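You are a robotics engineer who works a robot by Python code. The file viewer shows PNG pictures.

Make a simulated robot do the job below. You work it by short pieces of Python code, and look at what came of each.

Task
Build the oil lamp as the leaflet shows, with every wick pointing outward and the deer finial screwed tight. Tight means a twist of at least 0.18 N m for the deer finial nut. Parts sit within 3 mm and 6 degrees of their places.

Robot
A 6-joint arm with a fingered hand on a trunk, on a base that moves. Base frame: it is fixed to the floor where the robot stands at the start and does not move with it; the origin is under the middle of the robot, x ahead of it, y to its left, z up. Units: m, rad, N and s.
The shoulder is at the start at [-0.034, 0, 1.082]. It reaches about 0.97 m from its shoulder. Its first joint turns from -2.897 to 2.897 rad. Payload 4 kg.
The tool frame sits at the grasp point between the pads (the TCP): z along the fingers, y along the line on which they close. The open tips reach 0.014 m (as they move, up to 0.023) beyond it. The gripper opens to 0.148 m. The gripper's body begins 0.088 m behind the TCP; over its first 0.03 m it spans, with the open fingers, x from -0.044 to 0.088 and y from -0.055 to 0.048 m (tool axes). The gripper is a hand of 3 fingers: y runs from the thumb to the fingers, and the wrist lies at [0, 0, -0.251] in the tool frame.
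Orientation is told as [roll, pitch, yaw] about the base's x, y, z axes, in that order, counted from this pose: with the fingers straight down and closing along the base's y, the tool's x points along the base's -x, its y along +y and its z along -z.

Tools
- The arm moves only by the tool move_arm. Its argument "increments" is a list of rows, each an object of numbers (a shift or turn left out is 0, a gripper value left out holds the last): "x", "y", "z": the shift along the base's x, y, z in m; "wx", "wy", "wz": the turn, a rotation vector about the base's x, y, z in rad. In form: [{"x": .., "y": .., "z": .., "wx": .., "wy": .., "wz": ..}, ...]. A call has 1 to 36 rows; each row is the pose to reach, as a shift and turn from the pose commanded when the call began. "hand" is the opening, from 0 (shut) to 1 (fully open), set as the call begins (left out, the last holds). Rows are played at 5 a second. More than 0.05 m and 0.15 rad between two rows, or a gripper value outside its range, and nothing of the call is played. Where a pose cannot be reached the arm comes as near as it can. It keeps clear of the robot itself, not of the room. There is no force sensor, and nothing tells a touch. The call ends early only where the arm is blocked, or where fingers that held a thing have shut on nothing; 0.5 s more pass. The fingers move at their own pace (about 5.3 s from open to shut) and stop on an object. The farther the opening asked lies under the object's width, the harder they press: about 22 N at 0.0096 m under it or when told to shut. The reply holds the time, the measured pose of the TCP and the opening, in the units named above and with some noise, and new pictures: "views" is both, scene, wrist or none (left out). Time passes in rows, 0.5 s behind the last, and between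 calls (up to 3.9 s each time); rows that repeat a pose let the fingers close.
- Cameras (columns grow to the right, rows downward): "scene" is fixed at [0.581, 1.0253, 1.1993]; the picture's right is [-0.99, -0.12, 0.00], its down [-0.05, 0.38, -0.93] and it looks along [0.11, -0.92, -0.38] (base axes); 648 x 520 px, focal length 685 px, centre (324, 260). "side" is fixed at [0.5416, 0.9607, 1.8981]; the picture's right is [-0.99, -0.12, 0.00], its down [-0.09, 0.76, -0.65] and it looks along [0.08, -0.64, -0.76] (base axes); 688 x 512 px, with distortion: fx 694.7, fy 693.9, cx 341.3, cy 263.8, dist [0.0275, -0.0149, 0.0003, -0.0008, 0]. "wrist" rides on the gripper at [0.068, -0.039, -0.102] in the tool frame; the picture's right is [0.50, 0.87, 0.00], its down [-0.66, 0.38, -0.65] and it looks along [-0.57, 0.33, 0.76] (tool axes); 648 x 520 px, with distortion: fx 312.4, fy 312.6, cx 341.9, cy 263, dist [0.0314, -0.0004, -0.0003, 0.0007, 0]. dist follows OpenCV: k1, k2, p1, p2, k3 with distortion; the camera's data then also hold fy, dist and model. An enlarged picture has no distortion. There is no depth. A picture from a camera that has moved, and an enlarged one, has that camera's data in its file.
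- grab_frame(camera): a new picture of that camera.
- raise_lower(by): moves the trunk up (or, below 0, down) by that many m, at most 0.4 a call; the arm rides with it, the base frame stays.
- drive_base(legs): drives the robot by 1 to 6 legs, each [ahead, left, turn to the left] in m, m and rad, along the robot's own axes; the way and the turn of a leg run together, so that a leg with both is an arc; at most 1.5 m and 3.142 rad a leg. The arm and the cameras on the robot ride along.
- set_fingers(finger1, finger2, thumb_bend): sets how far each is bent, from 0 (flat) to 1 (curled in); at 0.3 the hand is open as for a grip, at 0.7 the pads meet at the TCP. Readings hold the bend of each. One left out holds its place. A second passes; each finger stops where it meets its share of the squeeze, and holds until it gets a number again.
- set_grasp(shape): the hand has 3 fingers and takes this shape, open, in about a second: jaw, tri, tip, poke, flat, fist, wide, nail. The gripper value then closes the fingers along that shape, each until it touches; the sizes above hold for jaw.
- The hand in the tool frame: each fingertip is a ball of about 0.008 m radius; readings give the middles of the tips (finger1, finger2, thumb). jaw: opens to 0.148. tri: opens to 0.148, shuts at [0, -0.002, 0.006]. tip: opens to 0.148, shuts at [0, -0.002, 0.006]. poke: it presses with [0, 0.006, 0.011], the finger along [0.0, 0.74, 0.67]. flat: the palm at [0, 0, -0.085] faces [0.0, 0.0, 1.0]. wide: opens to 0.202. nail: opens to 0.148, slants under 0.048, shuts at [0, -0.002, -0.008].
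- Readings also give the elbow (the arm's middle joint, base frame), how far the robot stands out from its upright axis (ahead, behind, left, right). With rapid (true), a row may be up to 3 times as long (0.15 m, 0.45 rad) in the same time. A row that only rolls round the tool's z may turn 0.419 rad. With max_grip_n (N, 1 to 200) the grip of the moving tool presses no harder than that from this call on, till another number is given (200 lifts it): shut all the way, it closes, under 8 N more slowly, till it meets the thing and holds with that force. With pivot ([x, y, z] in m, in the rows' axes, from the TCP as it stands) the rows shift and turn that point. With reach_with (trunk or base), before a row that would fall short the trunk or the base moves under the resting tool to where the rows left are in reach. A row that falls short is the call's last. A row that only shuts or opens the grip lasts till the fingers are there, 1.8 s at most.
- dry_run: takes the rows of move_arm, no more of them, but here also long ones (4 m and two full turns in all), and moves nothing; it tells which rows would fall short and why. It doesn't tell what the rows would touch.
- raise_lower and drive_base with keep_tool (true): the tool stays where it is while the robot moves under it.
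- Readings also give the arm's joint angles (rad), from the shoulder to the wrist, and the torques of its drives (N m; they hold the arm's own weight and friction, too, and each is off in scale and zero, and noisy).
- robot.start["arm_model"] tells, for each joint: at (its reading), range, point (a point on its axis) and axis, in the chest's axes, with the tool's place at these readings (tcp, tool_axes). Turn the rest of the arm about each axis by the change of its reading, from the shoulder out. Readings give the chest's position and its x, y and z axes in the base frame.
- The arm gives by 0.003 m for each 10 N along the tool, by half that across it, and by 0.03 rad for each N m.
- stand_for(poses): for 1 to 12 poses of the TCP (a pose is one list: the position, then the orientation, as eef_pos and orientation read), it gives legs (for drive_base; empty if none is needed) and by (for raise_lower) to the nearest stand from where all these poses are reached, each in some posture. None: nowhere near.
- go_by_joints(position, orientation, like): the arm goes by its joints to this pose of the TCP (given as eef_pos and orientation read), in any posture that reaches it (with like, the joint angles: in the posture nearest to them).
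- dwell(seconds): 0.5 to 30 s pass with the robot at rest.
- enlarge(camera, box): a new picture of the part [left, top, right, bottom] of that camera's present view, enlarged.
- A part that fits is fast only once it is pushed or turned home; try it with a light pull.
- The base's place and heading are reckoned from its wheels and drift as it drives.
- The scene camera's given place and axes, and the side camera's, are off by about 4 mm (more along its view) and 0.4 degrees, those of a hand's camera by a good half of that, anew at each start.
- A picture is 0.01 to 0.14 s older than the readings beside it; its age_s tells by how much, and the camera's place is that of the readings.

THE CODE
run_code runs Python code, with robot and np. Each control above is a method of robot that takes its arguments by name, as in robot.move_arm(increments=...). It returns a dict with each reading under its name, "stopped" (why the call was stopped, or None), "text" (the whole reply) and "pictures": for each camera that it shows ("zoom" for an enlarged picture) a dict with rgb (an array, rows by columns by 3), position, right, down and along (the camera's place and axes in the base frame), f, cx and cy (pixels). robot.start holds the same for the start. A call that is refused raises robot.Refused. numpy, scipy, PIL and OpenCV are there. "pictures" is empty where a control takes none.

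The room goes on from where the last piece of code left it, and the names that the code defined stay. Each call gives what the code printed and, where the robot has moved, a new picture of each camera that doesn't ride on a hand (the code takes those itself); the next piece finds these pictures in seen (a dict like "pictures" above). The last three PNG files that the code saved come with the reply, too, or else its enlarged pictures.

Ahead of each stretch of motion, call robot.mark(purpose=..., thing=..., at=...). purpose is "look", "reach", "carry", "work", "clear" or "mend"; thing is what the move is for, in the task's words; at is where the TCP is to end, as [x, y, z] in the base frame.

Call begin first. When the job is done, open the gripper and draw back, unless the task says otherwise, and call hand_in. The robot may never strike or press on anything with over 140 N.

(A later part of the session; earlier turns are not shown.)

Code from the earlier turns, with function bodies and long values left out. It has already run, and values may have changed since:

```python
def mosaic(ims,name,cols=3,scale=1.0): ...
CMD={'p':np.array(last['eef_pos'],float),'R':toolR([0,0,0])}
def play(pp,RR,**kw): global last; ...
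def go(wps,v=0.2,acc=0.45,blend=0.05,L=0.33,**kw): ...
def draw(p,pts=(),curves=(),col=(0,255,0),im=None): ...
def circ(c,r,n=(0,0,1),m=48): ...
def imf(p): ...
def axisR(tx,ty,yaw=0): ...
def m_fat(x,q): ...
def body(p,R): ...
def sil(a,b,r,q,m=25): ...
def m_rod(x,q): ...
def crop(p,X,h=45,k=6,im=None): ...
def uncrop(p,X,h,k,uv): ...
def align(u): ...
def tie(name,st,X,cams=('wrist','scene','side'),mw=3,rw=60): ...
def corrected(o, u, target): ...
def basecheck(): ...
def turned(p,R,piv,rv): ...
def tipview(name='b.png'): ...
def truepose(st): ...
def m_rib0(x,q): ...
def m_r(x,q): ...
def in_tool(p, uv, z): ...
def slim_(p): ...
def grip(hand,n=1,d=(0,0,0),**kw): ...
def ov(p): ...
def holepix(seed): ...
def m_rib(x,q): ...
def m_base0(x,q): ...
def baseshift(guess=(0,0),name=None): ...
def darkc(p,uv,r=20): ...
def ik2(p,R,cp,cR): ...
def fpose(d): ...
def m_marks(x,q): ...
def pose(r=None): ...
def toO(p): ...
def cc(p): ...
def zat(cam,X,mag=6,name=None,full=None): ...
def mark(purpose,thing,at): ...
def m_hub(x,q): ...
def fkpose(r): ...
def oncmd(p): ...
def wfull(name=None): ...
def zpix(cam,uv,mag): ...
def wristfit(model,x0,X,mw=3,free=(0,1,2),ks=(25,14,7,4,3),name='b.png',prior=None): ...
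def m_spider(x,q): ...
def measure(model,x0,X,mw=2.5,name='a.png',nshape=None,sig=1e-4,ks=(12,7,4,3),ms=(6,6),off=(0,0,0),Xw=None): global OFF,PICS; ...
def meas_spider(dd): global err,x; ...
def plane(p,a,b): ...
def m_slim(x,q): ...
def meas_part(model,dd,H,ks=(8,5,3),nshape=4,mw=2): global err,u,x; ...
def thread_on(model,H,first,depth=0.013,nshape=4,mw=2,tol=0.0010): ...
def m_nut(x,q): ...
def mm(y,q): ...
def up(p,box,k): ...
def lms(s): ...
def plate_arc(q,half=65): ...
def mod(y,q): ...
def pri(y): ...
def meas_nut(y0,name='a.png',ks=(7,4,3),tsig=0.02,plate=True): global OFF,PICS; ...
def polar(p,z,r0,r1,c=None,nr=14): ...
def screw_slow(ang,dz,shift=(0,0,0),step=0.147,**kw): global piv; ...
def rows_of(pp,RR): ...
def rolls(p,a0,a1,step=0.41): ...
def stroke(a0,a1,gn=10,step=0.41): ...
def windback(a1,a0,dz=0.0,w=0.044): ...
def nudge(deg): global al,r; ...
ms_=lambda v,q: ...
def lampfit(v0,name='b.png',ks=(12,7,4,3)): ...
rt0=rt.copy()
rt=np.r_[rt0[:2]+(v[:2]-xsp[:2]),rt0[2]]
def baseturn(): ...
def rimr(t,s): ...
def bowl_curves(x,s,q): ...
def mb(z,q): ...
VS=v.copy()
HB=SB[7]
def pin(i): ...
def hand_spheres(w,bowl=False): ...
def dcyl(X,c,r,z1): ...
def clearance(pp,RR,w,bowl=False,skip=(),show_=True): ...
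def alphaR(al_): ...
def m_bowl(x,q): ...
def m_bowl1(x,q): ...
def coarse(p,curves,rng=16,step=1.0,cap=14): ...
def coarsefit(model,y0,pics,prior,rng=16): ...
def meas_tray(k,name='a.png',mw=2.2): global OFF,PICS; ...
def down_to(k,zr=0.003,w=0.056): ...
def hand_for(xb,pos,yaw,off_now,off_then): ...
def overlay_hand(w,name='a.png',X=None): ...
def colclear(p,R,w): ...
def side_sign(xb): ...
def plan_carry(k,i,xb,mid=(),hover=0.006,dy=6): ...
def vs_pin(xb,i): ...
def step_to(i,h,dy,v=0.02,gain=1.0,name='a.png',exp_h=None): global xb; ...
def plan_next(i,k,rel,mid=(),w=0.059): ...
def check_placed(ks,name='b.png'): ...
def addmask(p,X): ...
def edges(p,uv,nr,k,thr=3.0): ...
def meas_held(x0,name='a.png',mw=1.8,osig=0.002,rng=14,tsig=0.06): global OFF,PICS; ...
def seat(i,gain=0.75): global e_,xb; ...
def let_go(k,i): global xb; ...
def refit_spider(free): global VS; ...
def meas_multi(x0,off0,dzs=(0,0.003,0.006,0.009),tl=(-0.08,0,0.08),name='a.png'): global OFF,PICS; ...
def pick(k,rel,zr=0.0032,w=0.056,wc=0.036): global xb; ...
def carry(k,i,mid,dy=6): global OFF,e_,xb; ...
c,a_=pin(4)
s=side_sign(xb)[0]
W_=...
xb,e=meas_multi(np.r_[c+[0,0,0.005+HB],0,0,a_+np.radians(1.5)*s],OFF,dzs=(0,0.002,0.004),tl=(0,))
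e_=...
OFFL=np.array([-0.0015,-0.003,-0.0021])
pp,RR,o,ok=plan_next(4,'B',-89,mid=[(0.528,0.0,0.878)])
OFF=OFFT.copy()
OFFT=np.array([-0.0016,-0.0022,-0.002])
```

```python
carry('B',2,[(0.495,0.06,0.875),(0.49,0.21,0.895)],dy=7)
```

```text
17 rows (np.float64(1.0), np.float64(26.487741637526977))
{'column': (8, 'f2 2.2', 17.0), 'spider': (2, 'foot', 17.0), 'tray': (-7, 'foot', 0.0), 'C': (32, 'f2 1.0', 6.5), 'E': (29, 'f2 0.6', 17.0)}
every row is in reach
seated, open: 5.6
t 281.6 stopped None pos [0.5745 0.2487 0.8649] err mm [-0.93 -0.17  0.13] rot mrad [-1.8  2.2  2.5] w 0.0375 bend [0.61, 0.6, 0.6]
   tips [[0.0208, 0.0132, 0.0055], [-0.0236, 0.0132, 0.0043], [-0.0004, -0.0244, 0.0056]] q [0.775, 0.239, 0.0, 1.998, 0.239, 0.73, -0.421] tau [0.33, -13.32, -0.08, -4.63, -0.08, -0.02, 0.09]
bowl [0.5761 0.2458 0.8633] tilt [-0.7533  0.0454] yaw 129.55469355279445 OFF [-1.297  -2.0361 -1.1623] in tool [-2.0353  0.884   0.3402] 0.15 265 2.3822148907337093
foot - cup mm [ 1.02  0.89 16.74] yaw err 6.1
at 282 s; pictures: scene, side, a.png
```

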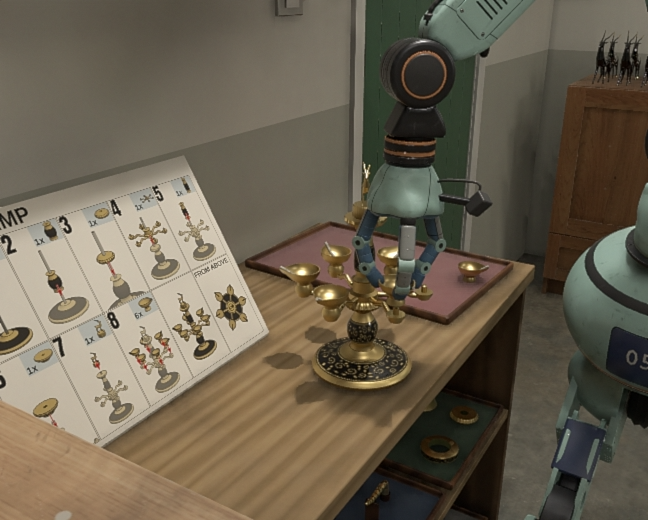

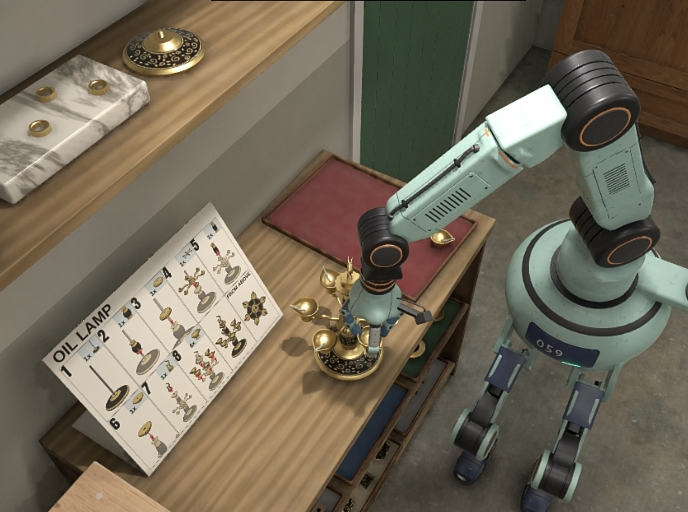

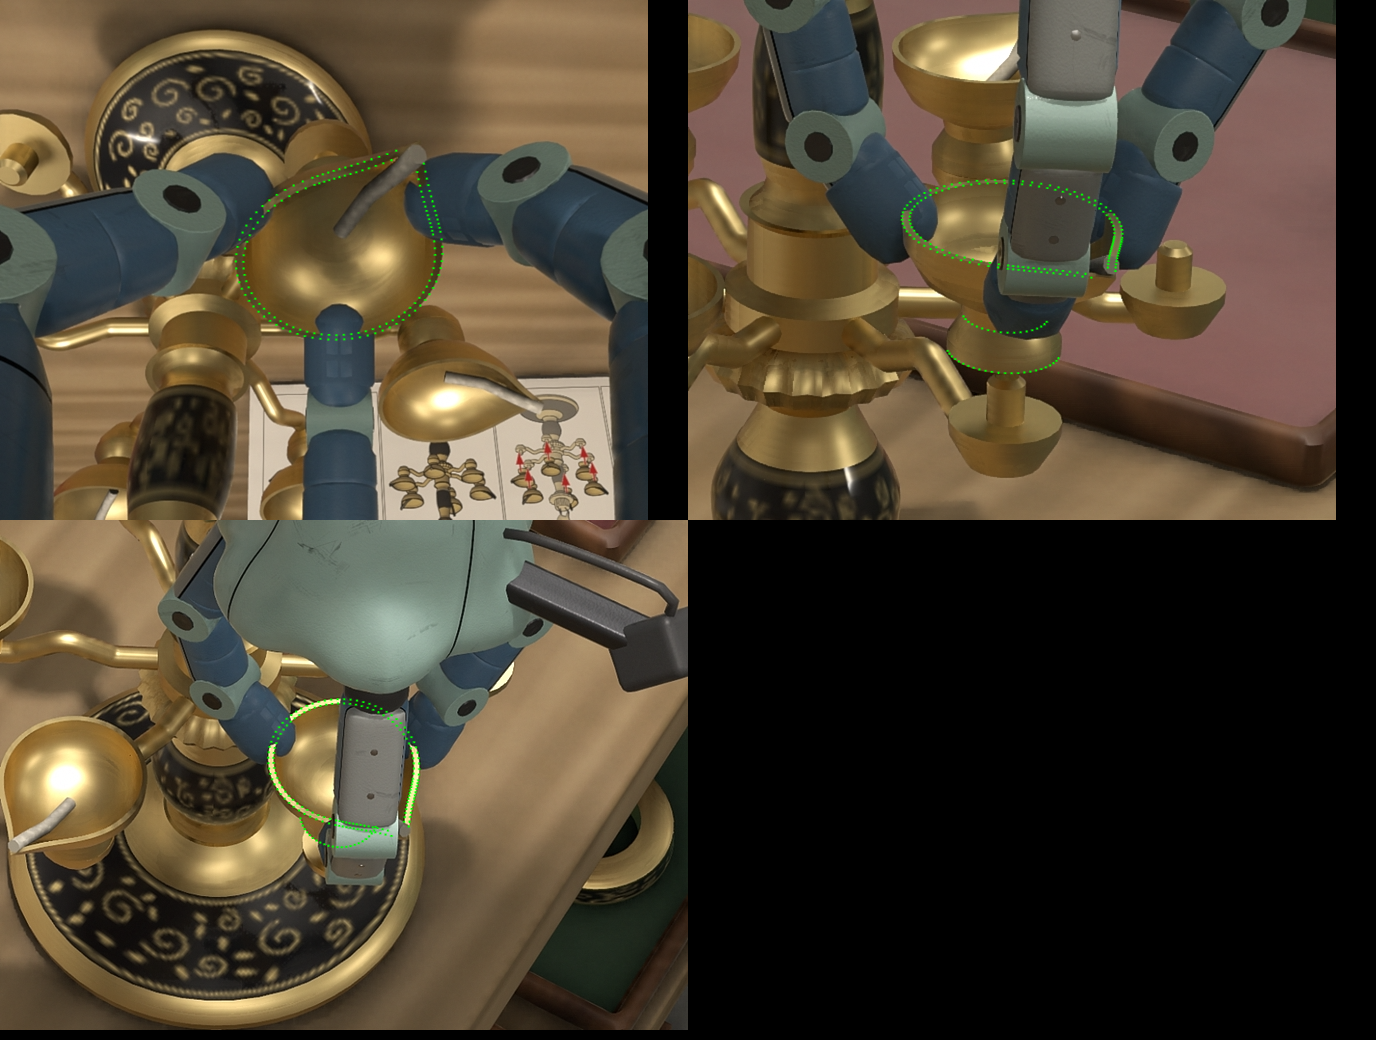

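```python
c,a_=pin(2)
ims=[crop(p,c+[0,0,0.008],h=110,k=3,im=draw(p,[],[circ(c,0.012),circ(c+[0,0,0.0095],0.0026,m=16)])) for p in PICS[1:]]
mosaic(ims,'b.png',2)
V0=VS.copy();refit_spider((2,3));baseshift(rt[:2]-rt0[:2])
```

```text
spider moved mm [0.017  0.0536] deg 0.007469304552695787 0.17 92
base shift mm [ 1.2  -0.97] 0.28 287
at 282 s; pictures: b.png
```

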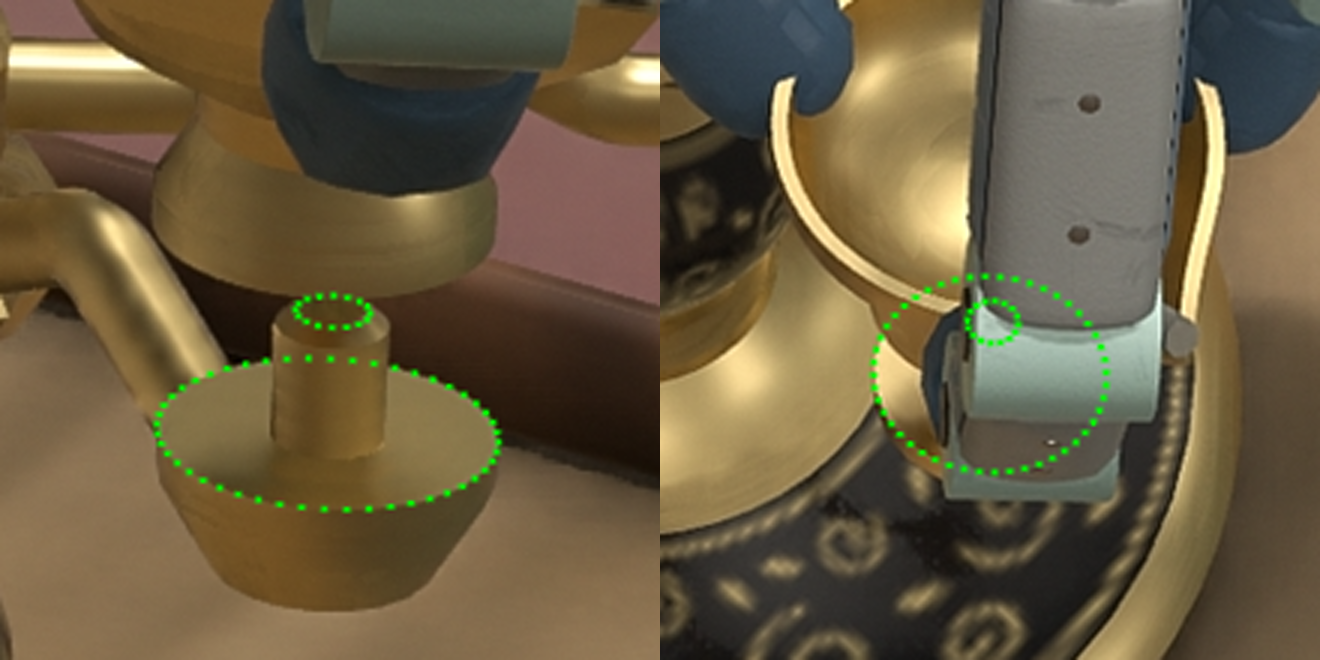

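```python
def seat(i,gain=0.8):
    global xb,e_
    c,a_=pin(i);s=side_sign(xb)[0];e_=xb[:3]-axisR(*xb[3:5])[:,2]*HB-c;lat=np.r_[e_[:2]*(1-gain),0]
    W_=[hand_for(xb,c+[0,0,h+HB]+lat,a_+np.radians(dy)*s,OFF,OFF) for h,dy in((0.0118,5),(0.0065,3.5))]
    go(W_,v=0.016,L=0.1,blend=0.001)
    xb,e=meas_multi(np.r_[c+[0,0,0.0065+HB],0,0,a_+np.radians(3.5)*s],OFF,dzs=(0,0.002,0.004),tl=(0,));e_=vs_pin(xb,i)
    if np.linalg.norm(e_[:2])>0.0014 or e_[2]>0.0082 or e>0.4: print('NOT ON PIN');return False
    p1,R1=hand_for(xb,c+[0,0,HB-0.0002]+np.r_[e_[:2]*0.5,0],a_-np.radians(0.3)*s,OFF,OFF);go([(p1,R1)],v=0.015,L=0.1)
    xb,e=meas_multi(np.r_[c+[0,0,HB],0,0,a_],OFF,dzs=(0,0.001,0.003,0.006),tl=(0,));e_=vs_pin(xb,i)
    return abs(e_[2])<0.0012 and abs((np.degrees(xb[5]-a_)+180)%360-180)<2 and np.degrees(np.hypot(*xb[3:5]))<2
if seat(2): let_go('B',2)
```

```text
t 282.9 stopped None pos [0.5743 0.2472 0.8538] err mm [-0.74 -1.06 -0.76] rot mrad [ 3.5 -2.7 -2.1] w 0.0363 bend [0.63, 0.62, 0.6]
   tips [[0.0193, 0.0115, 0.0034], [-0.0215, 0.013, 0.0054], [0.0008, -0.0233, 0.0053]] q [0.775, 0.26, 0.0, 2.004, 0.251, 0.709, -0.387] tau [1.03, -12.62, -0.19, -4.65, 0.11, 0.09, 0.06]
bowl [0.5743 0.2453 0.8571] tilt [-1.1561 -1.7287] yaw 129.50572777477066 OFF [-2.6959 -0.6426 -2.8075] in tool [-2.983   0.5075 -5.414 ] 0.25 201 2.015855789044032
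foot - cup mm [-0.55  1.2  10.59] yaw err 6.1
NOT ON PIN
at 283 s; pictures: scene, side, a.png
```

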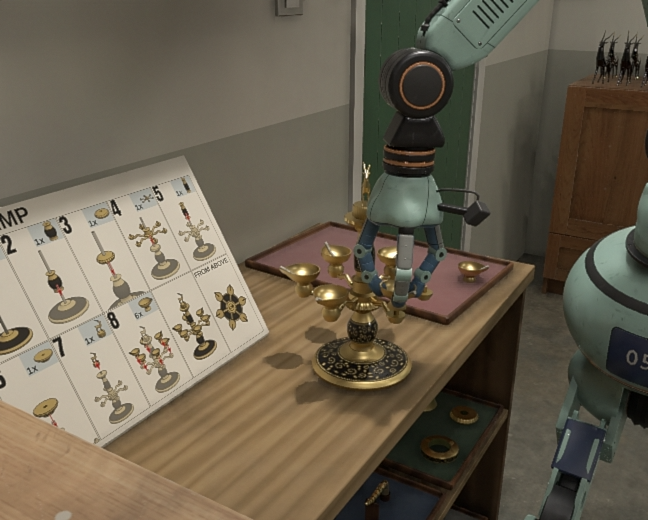

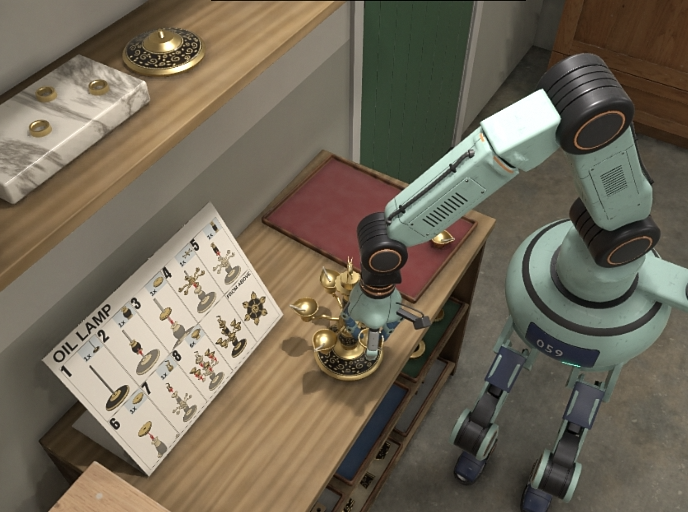

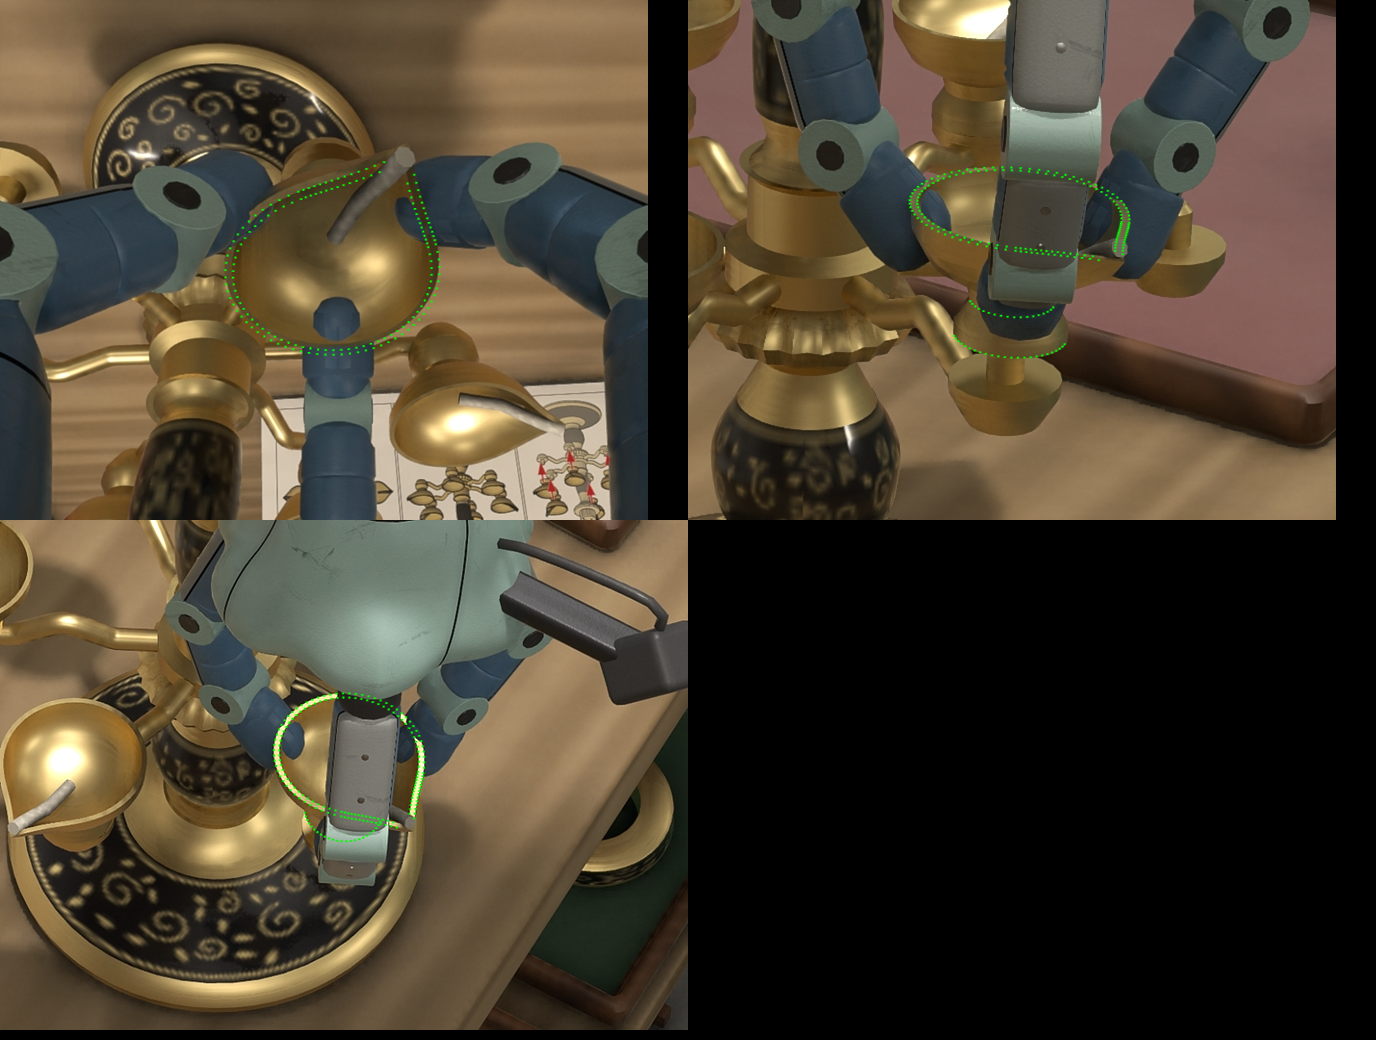

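```python
xb,e=meas_multi(np.r_[xb[:3],0,0,xb[5]],[-0.0015,-0.0024,-0.0018],dzs=(-0.001,0,0.0015),tl=(-0.06,-0.02,0.02));e_=vs_pin(xb,2)
c,a_=pin(2);s=side_sign(xb)[0];print(side_sign(xb))
for w in(0.03,0.055):
  for h in(0,0.008):
    print(w,h,[float(round(1e3*colclear(*hand_for(xb,c+[0,0,h+HB],a_+s*np.radians(dy),OFF,OFFL),w),1)) for dy in(0,2,4,7)])
```

```text
bowl [0.5742 0.2451 0.8571] tilt [-1.165  -1.7538] yaw 129.85208670959244 OFF [-1.6463 -1.1987 -2.1373] in tool [-1.99   -0.2208 -4.6832] 0.19 246 2.2269080663717675
foot - cup mm [-0.64  1.1  10.51] yaw err 6.4
(np.float64(1.0), np.float64(24.454587828842424))
0.03 0 [9.4, 10.5, 11.6, 13.4]
0.03 0.008 [7.9, 9.0, 10.3, 12.2]
0.055 0 [7.8, 8.9, 10.1, 12.1]
0.055 0.008 [5.7, 7.0, 8.4, 10.6]
at 283 s; pictures: a.png
```

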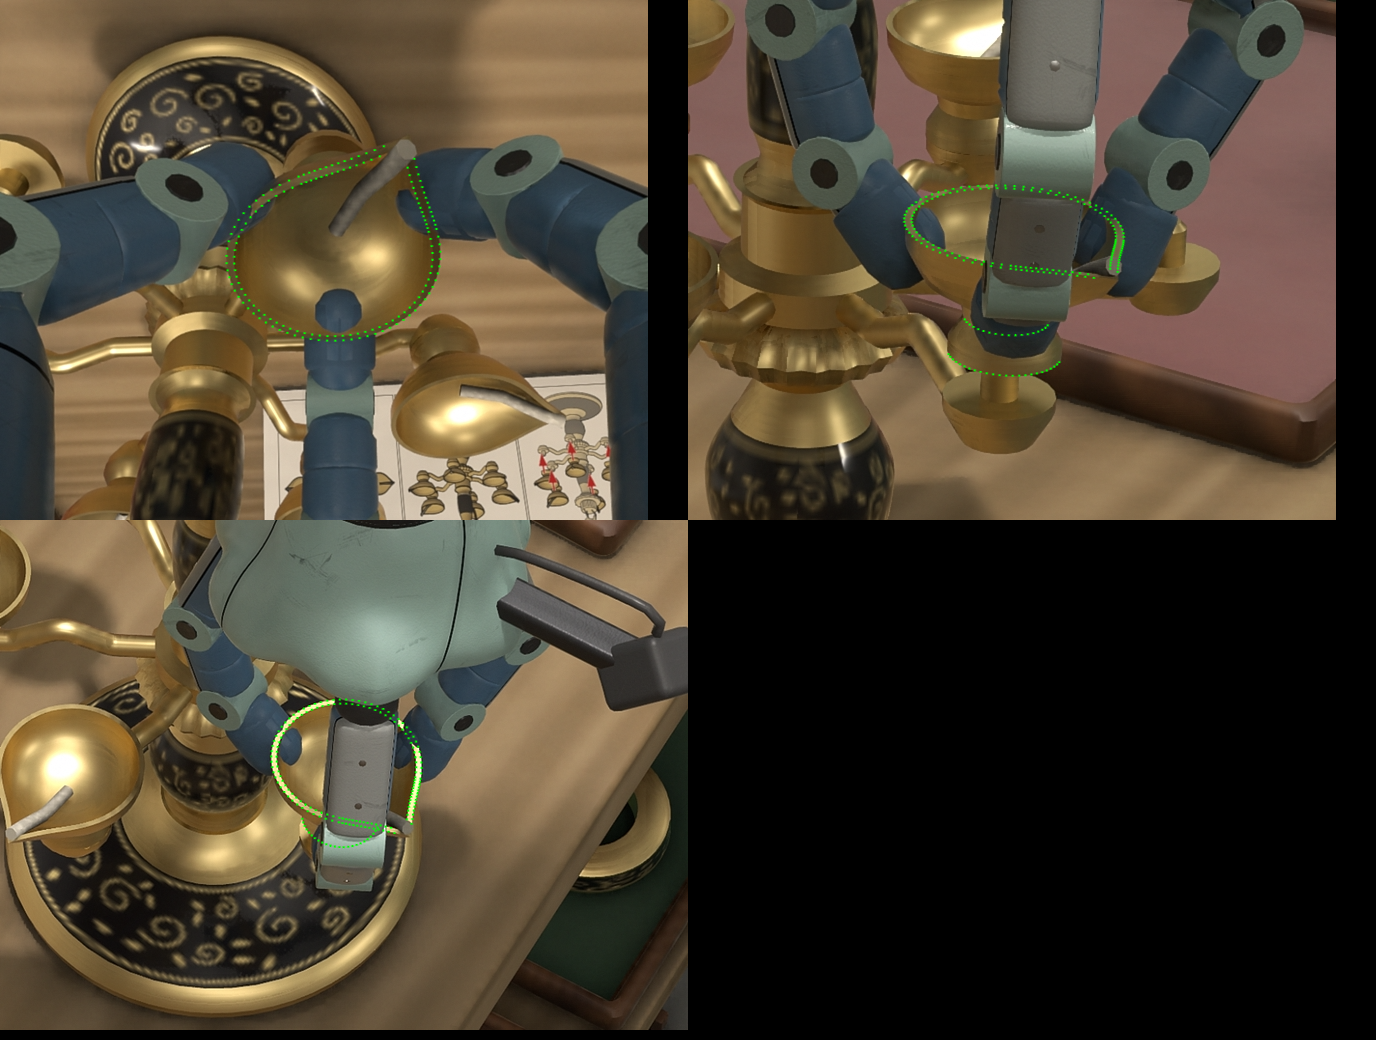

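```python
def finish_seat(i,k,h0,h1=0.006):
    global xb,e_
    c,a_=pin(i);s=side_sign(xb)[0];e_=xb[:3]-axisR(*xb[3:5])[:,2]*HB-c;lat=np.r_[e_[:2]*0.2,0]
    go([hand_for(xb,c+[0,0,h+HB]+lat,a_+np.radians(dy)*s,OFF,OFF) for h,dy in((h0,3),(h1,1.5))],v=0.012,L=0.1,blend=0.0005)
    xb,e=meas_multi(np.r_[c+[0,0,h1+HB],0,0,a_+np.radians(1.5)*s],OFF,dzs=(0,0.002,0.004),tl=(-0.02,0.02));e_=vs_pin(xb,i)
    if np.linalg.norm(e_[:2])>0.0014 or e_[2]>0.0082 or e>0.4: print('NOT ON PIN');return False
    p1,R1=hand_for(xb,c+[0,0,HB-0.0002]+np.r_[e_[:2]*0.5,0],a_-np.radians(0.3)*s,OFF,OFF);go([(p1,R1)],v=0.015,L=0.1)
    xb,e=meas_multi(np.r_[c+[0,0,HB],0,0,a_],OFF,dzs=(0,0.001,0.003,0.006),tl=(0,));e_=vs_pin(xb,i)
    if abs(e_[2])<0.0012 and abs((np.degrees(xb[5]-a_)+180)%360-180)<2 and np.degrees(np.hypot(*xb[3:5]))<2: let_go(k,i);return True
    print('NOT RELEASED')
finish_seat(2,'B',0.0103)
```

```text
t 284.3 stopped None pos [0.5759 0.2474 0.8466] err mm [-0.3  -0.87 -3.42] rot mrad [-0.2  0.8 -4.2] w 0.0369 bend [0.62, 0.62, 0.6]
   tips [[0.0199, 0.012, 0.0052], [-0.0207, 0.0119, 0.0051], [0.0008, -0.0233, 0.0053]] q [0.763, 0.286, 0.0, 1.976, 0.208, 0.737, -0.255] tau [0.6, -13.65, 0.16, -4.42, -0.04, -0.01, 0.08]
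bowl [0.5753 0.2445 0.8525] tilt [0.8857 0.6626] yaw 124.91610512882609 OFF [-1.3561 -2.0863 -2.9251] in tool [-1.5869 -0.3865 -5.4152] 0.17 242 2.028071436616009
foot - cup mm [-0.63 -0.74  5.95] yaw err 1.5
t 285.4 stopped None pos [0.5768 0.246  0.841 ] err mm [ 0.61 -2.37 -2.89] rot mrad [-1.1 -0.7  2.5] w 0.0368 bend [0.63, 0.62, 0.6]
   tips [[0.0199, 0.012, 0.0052], [-0.0207, 0.0119, 0.0051], [0.0008, -0.0233, 0.0053]] q [0.764, 0.288, 0.0, 1.997, 0.223, 0.695, -0.244] tau [0.14, -13.34, -0.46, -4.29, -0.01, -0.03, 0.0]
bowl [0.5751 0.2437 0.8473] tilt [-0.3805 -1.0766] yaw 123.88476200615698 OFF [-1.3583 -2.9939 -2.4036] in tool [-1.5562 -0.4352 -5.8462] 0.14 230 2.0516304751758065
foot - cup mm [-0.19 -0.74  0.76] yaw err 0.4
t 286.7 stopped None pos [0.5769 0.2461 0.8412] err mm [ 0.71 -2.27 -2.69] rot mrad [-1.1 -0.7  2.5] w 0.0545 bend [0.56, 0.55, 0.55]
   tips [[0.0302, 0.0179, 0.0055], [-0.0294, 0.0179, 0.0058], [0.0003, -0.035, 0.0062]] q [0.764, 0.288, 0.0, 1.997, 0.223, 0.696, -0.244] tau [0.52, -13.19, -0.63, -4.05, -0.06, 0.04, 0.04]
bowl [0.5754 0.2442 0.8466] tilt [ 0.049  -0.1254] yaw 124.11900722407772 OFF [-1.1266 -2.6952 -2.4269] in tool [-1.4003 -0.2548 -5.1936] 0.13 420
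foot - cup mm [-0.08 -0.68  0.08] yaw err 0.7
at 287 s; pictures: scene, side, a.png
```

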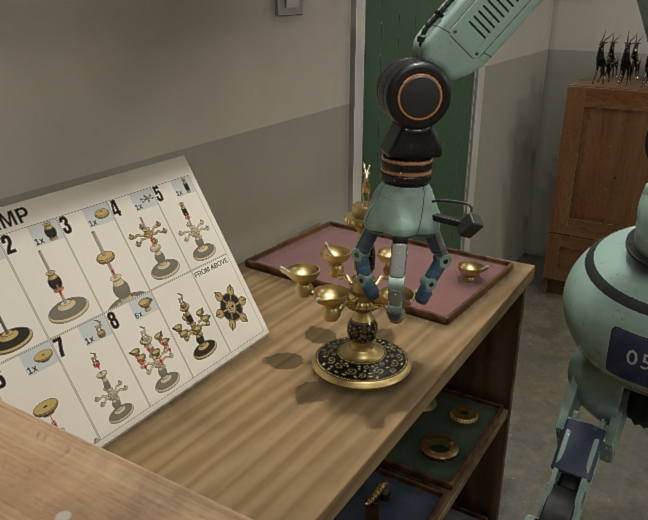

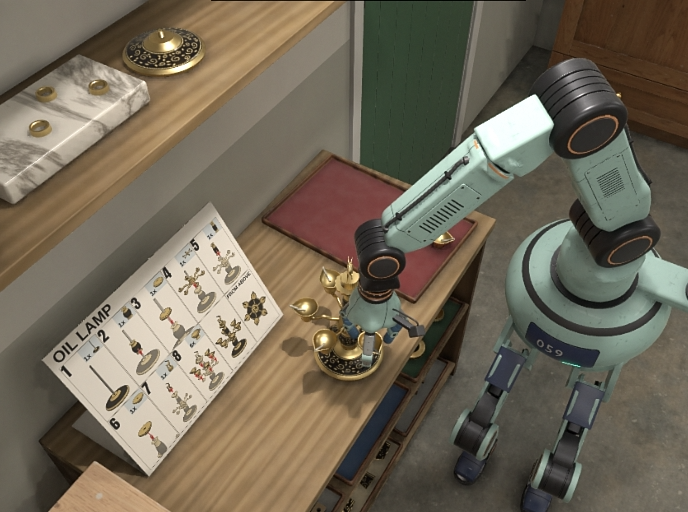

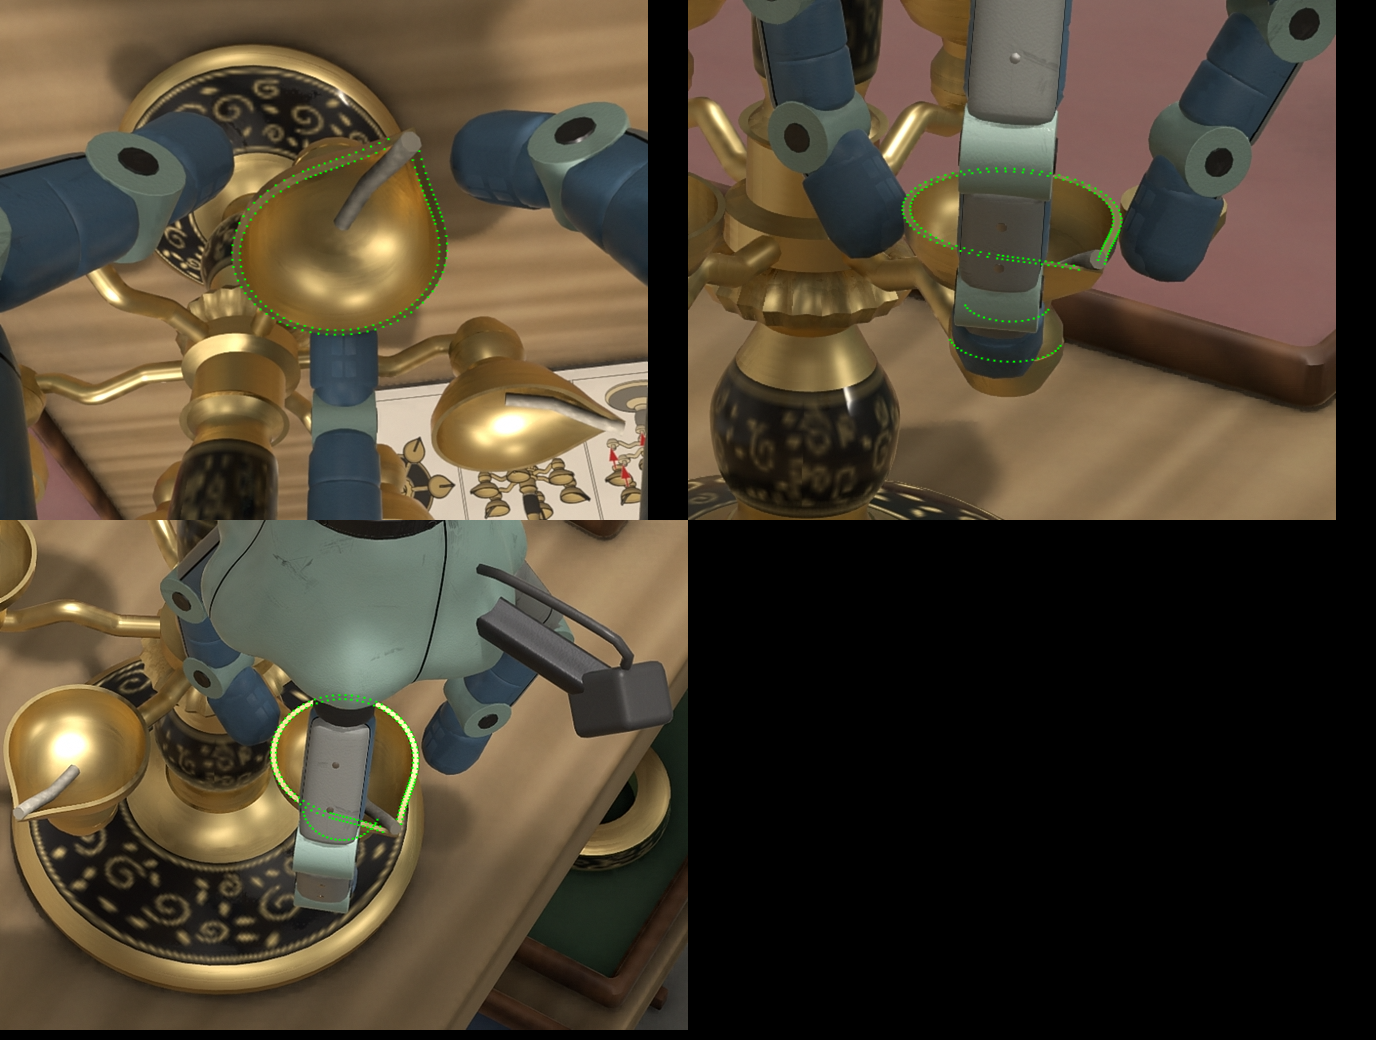

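```python
OFFL=np.array([-0.0013,-0.0026,-0.0022])
pp,RR,o,ok=plan_next(2,'A',-90,mid=[(0.49,0.21,0.892),(0.465,0.0,0.86)])
d=robot.dry_run(increments=rows_of(list(pp)+[pp[-1]-[0,0,0.029]],list(RR)+[RR[-1]]))['text'];print(d)
assert ok and 'every row is in reach' in d and min(c[0] for k,c in o.items() if k!='spider')>0.0025
mark('reach','bowl',pp[-1]-[0,0,0.027]);r=play(pp,RR,hand=0.059/0.148);OFF=OFFT.copy()
meas_tray('A');refit_spider((3,));check_placed([('D',5),('F',0),('E',1),('B',2),('C',4)],None)
```

```text
21 rows
{'column': (3, 'f2 2.2', 3.75), 'spider': (-2, 'th 0.0', 0.0), 'tray': (37, 'f1 0.0', 21.0), 'A': (16, 'f1 0.0', 21.0), 'B': (5, 'f2 0.0', 0.0), 'E': (19, 'f2 1.0', 0.0)}
every row is in reach
every row is in reach
fingertips at the last pose, as now bent (base frame): [[0.418, -0.115, 0.731], [0.477, -0.126, 0.731], [0.436, -0.172, 0.731]]
t 291.4 stopped None pos [ 0.4447 -0.1356  0.7662] err mm [-2.17 -2.52 -1.44] rot mrad [ 0.6  2.9 -0.7] w 0.0592 bend [0.54, 0.54, 0.54]
   tips [[0.0324, 0.0175, 0.0061], [-0.0321, 0.0185, 0.0062], [-0.0006, -0.0384, 0.0061]] q [1.758, 0.459, 0.0, 2.384, 0.529, 0.387, -2.471] tau [0.53, -10.73, -0.19, -2.24, 0.01, -0.01, 0.05]
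A [ 0.4453 -0.1352  0.7356  0.      0.      2.945 ] 168.73326828265655 OFF [-3.5541 -2.3365 -2.1292] in tool [-1.9181  0.5359 29.8708] 0.11 516
spider moved mm [-0.0578 -0.2259] deg 0.18994280749320006 0.14 88
D tilt [ 0.1 -0. ] 0.14 foot - cup mm [-0.38 -0.31  0.03] yaw err 1.6
F tilt [ 0.  -0.1] 0.16 foot - cup mm [-0.21 -0.17  0.09] yaw err 0.6
E tilt [-0. -0.] 0.14 foot - cup mm [0.31 0.22 0.16] yaw err 0.2
B tilt [ 0.  -0.1] 0.14 foot - cup mm [ 0.25 -0.29  0.11] yaw err 0.6
C tilt [0.1 0. ] 0.11 foot - cup mm [ 0.08 -0.67 -0.01] yaw err -0.8
at 291 s; pictures: scene, side, a.png
```

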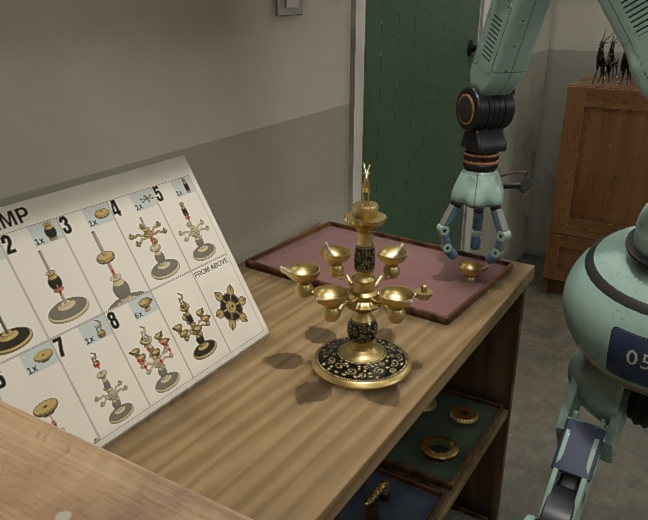

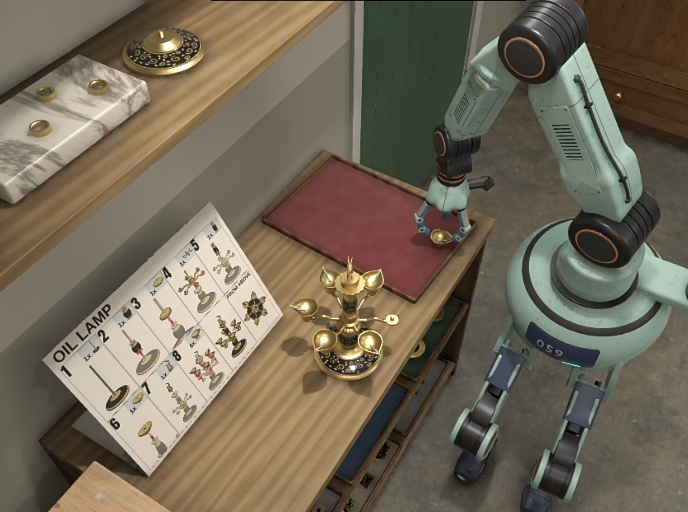

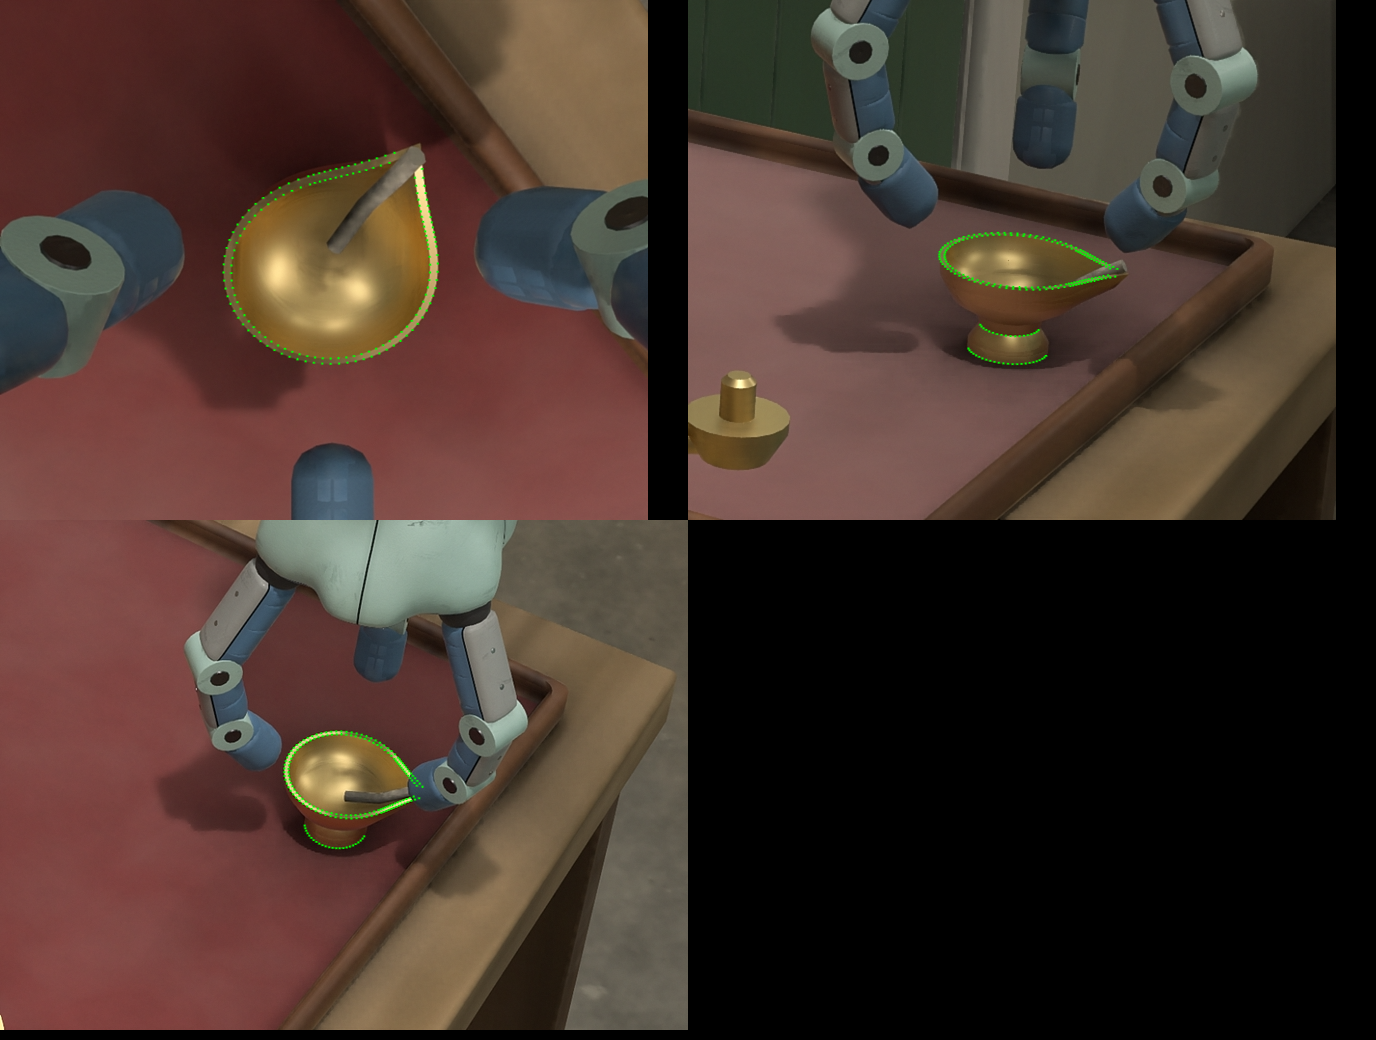

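```python
OFFT=np.array([-0.0026,-0.0024,-0.0022])
pick('A',-90,zr=0.0042,wc=0.0)
```

```text
t 292.6 stopped None pos [ 0.4458 -0.1344  0.741 ] err mm [-1.53 -1.67 -1.  ] rot mrad [0.8 3.9 1.1] w 0.0551 bend [0.55, 0.55, 0.55]
   tips [[0.0312, 0.018, 0.0063], [-0.0305, 0.0186, 0.0057], [0.0007, -0.0363, 0.006]] q [1.742, 0.532, 0.0, 2.382, 0.642, 0.325, -2.574] tau [0.81, -12.07, 0.08, -1.71, 0.0, -0.01, -0.01]
A [ 0.4453 -0.1352  0.7356  0.      0.      2.9452] 168.74670781486844 OFF [-3.2304 -2.4478 -1.78  ] in tool [-1.2202  0.1489  4.5775] 0.11 526
off wanted mm [-0.0408  0.0989  0.3775]
t 293.6 stopped None pos [ 0.4459 -0.1344  0.7412] err mm [-1.43 -1.67 -0.8 ] rot mrad [0.6 2.9 1.1] w 0.0376 bend [0.6, 0.59, 0.6]
   tips [[0.0234, 0.0139, 0.0064], [-0.0236, 0.0142, 0.006], [0.0013, -0.0253, 0.0058]] q [1.742, 0.532, 0.0, 2.382, 0.644, 0.325, -2.576] tau [0.71, -11.5, -0.16, -1.76, 0.05, -0.02, -0.01]
bowl [ 0.4448 -0.1341  0.7358] tilt [-0.0156  0.6872] yaw 170.68668040945627 OFF [-3.1227 -2.9821 -1.8664] in tool [-0.2927  1.6468  4.3124] 0.11 350
at 294 s; pictures: scene, side, a.png
```

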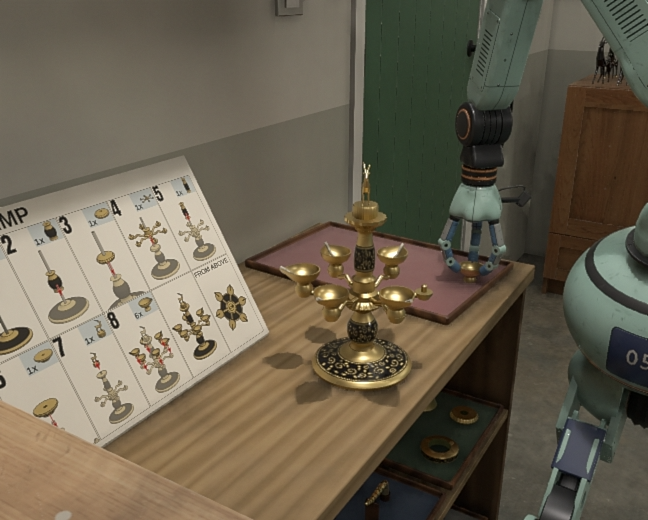

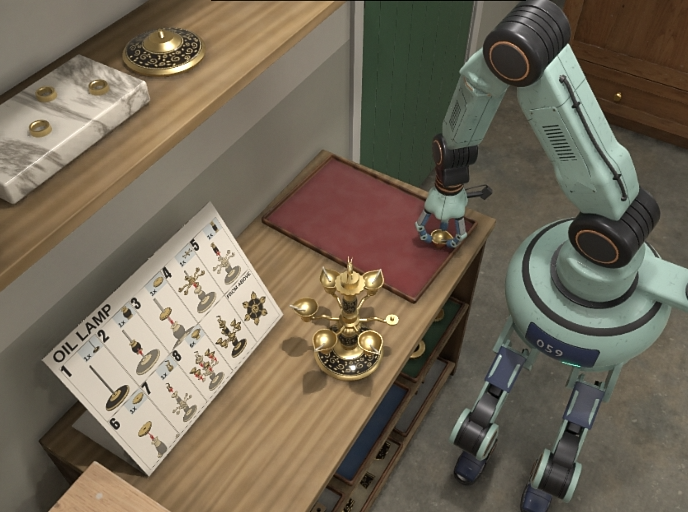

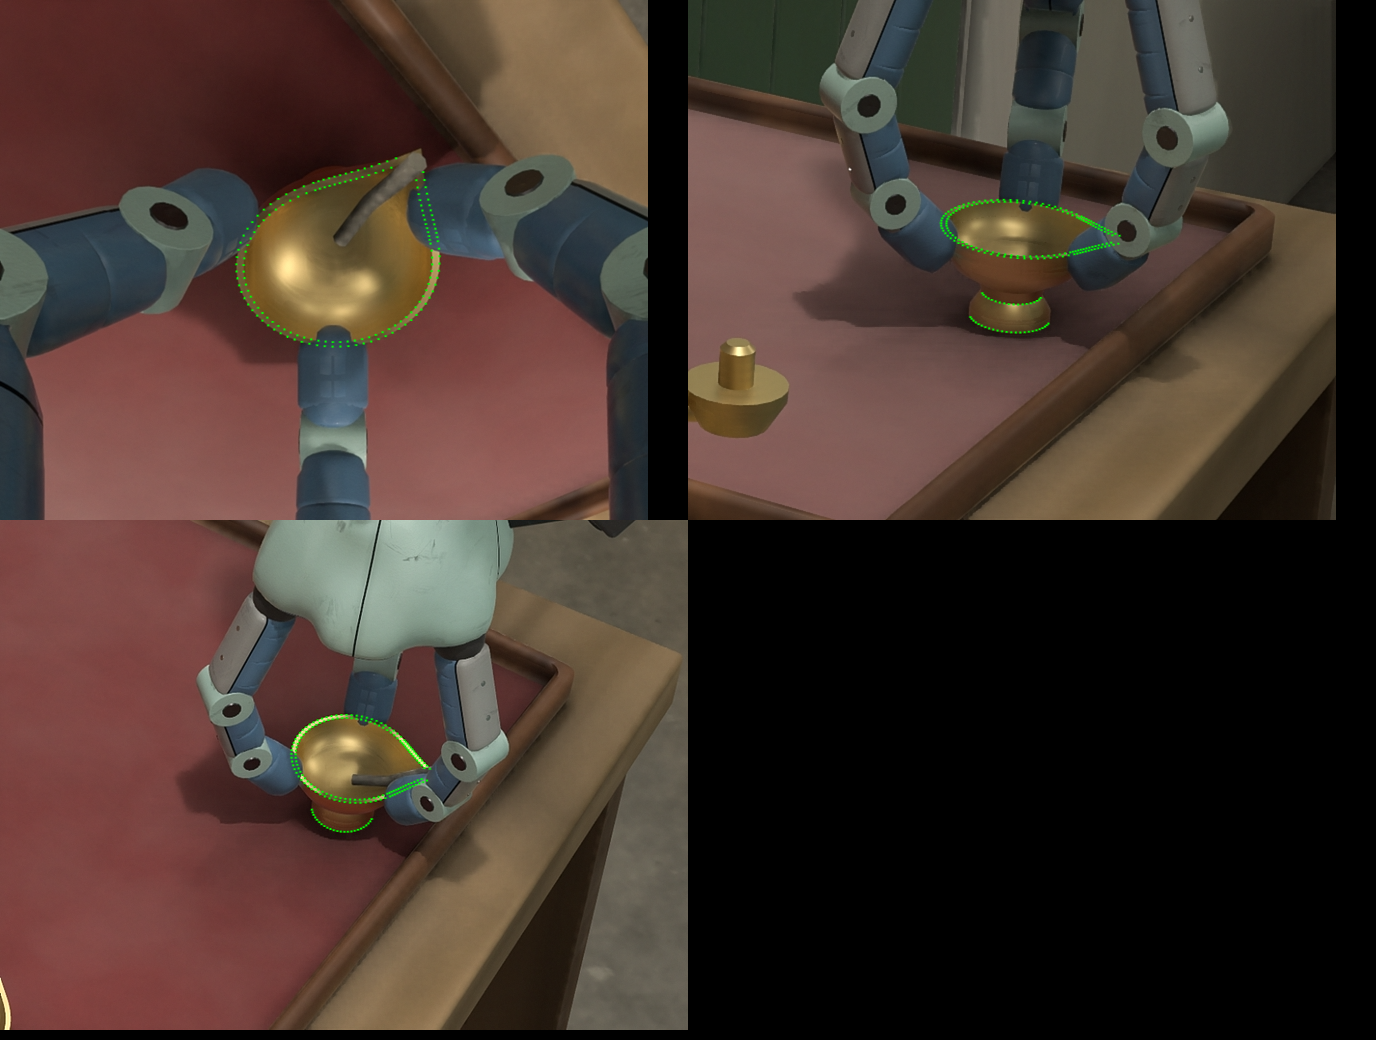

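```python
mark('carry','bowl',pin(3)[0]+[0,0,HB+0.003])
go([(CMD['p']+[0,0,0.012],None)],v=0.02)
xb,e=meas_multi(np.r_[xb[:3]+[0,0,0.012],xb[3:5],xb[5]+0.03],OFF,dzs=(-0.002,0,0.002,0.005,0.009),tl=(0,))
it=CMD['R'].T@(xb[:3]-OFF-CMD['p'])
if it[2]<0.0048 and e<0.25 and np.degrees(np.hypot(*xb[3:5]))<5:
    carry('A',3,[(0.465,0.02,0.885)],dy=6)
```

```text
t 294.7 stopped None pos [ 0.4466 -0.1338  0.7517] err mm [-0.73 -1.06 -2.3 ] rot mrad [0.6 2.9 1.1] w 0.0374 bend [0.6, 0.6, 0.6]
   tips [[0.0229, 0.0134, 0.0054], [-0.0236, 0.0142, 0.006], [0.0013, -0.0253, 0.0058]] q [1.747, 0.501, 0.0, 2.381, 0.586, 0.353, -2.522] tau [1.44, -11.35, -0.05, -2.39, -0.1, 0.1, 0.07]
bowl [ 0.446  -0.1339  0.7473] tilt [-0.0596  0.5076] yaw 170.35937078474421 OFF [-2.1266 -2.5397 -3.0132] in tool [-0.4952  1.4639  3.6871] 0.14 340 3.2267429658283744
16 rows (np.float64(1.0), np.float64(28.374625278739725))
{'column': (9, 'f2 2.2', 16.0), 'spider': (6, 'foot', 16.0), 'tray': (6, 'foot', 0.0), 'B': (30, 'f2 0.6', 16.0), 'C': (28, 'th 0.6', 16.0)}
every row is in reach
seated, open: 6.4
t 298.4 stopped None pos [0.5406 0.1708 0.8671] err mm [ 0.78 -1.35 -0.84] rot mrad [-0.1 -2.8  2.6] w 0.0374 bend [0.6, 0.6, 0.6]
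   tips [[0.0229, 0.0134, 0.0054], [-0.0237, 0.0125, 0.0061], [0.0013, -0.0253, 0.0058]] q [0.918, 0.155, 0.0, 2.155, 0.244, 0.728, -1.644] tau [0.33, -10.93, -0.34, -4.29, -0.14, 0.02, 0.01]
bowl [0.5391 0.1712 0.8616] tilt [ 0.2271 -0.0808] yaw 189.87083560918433 OFF [-1.1156 -2.5807 -2.6002] in tool [-0.6018  1.4699  3.7344] 0.14 339 3.3088474371114946
foot - cup mm [ 0.18  0.08 15.05] yaw err 6.2
at 298 s; pictures: scene, side, a.png
```

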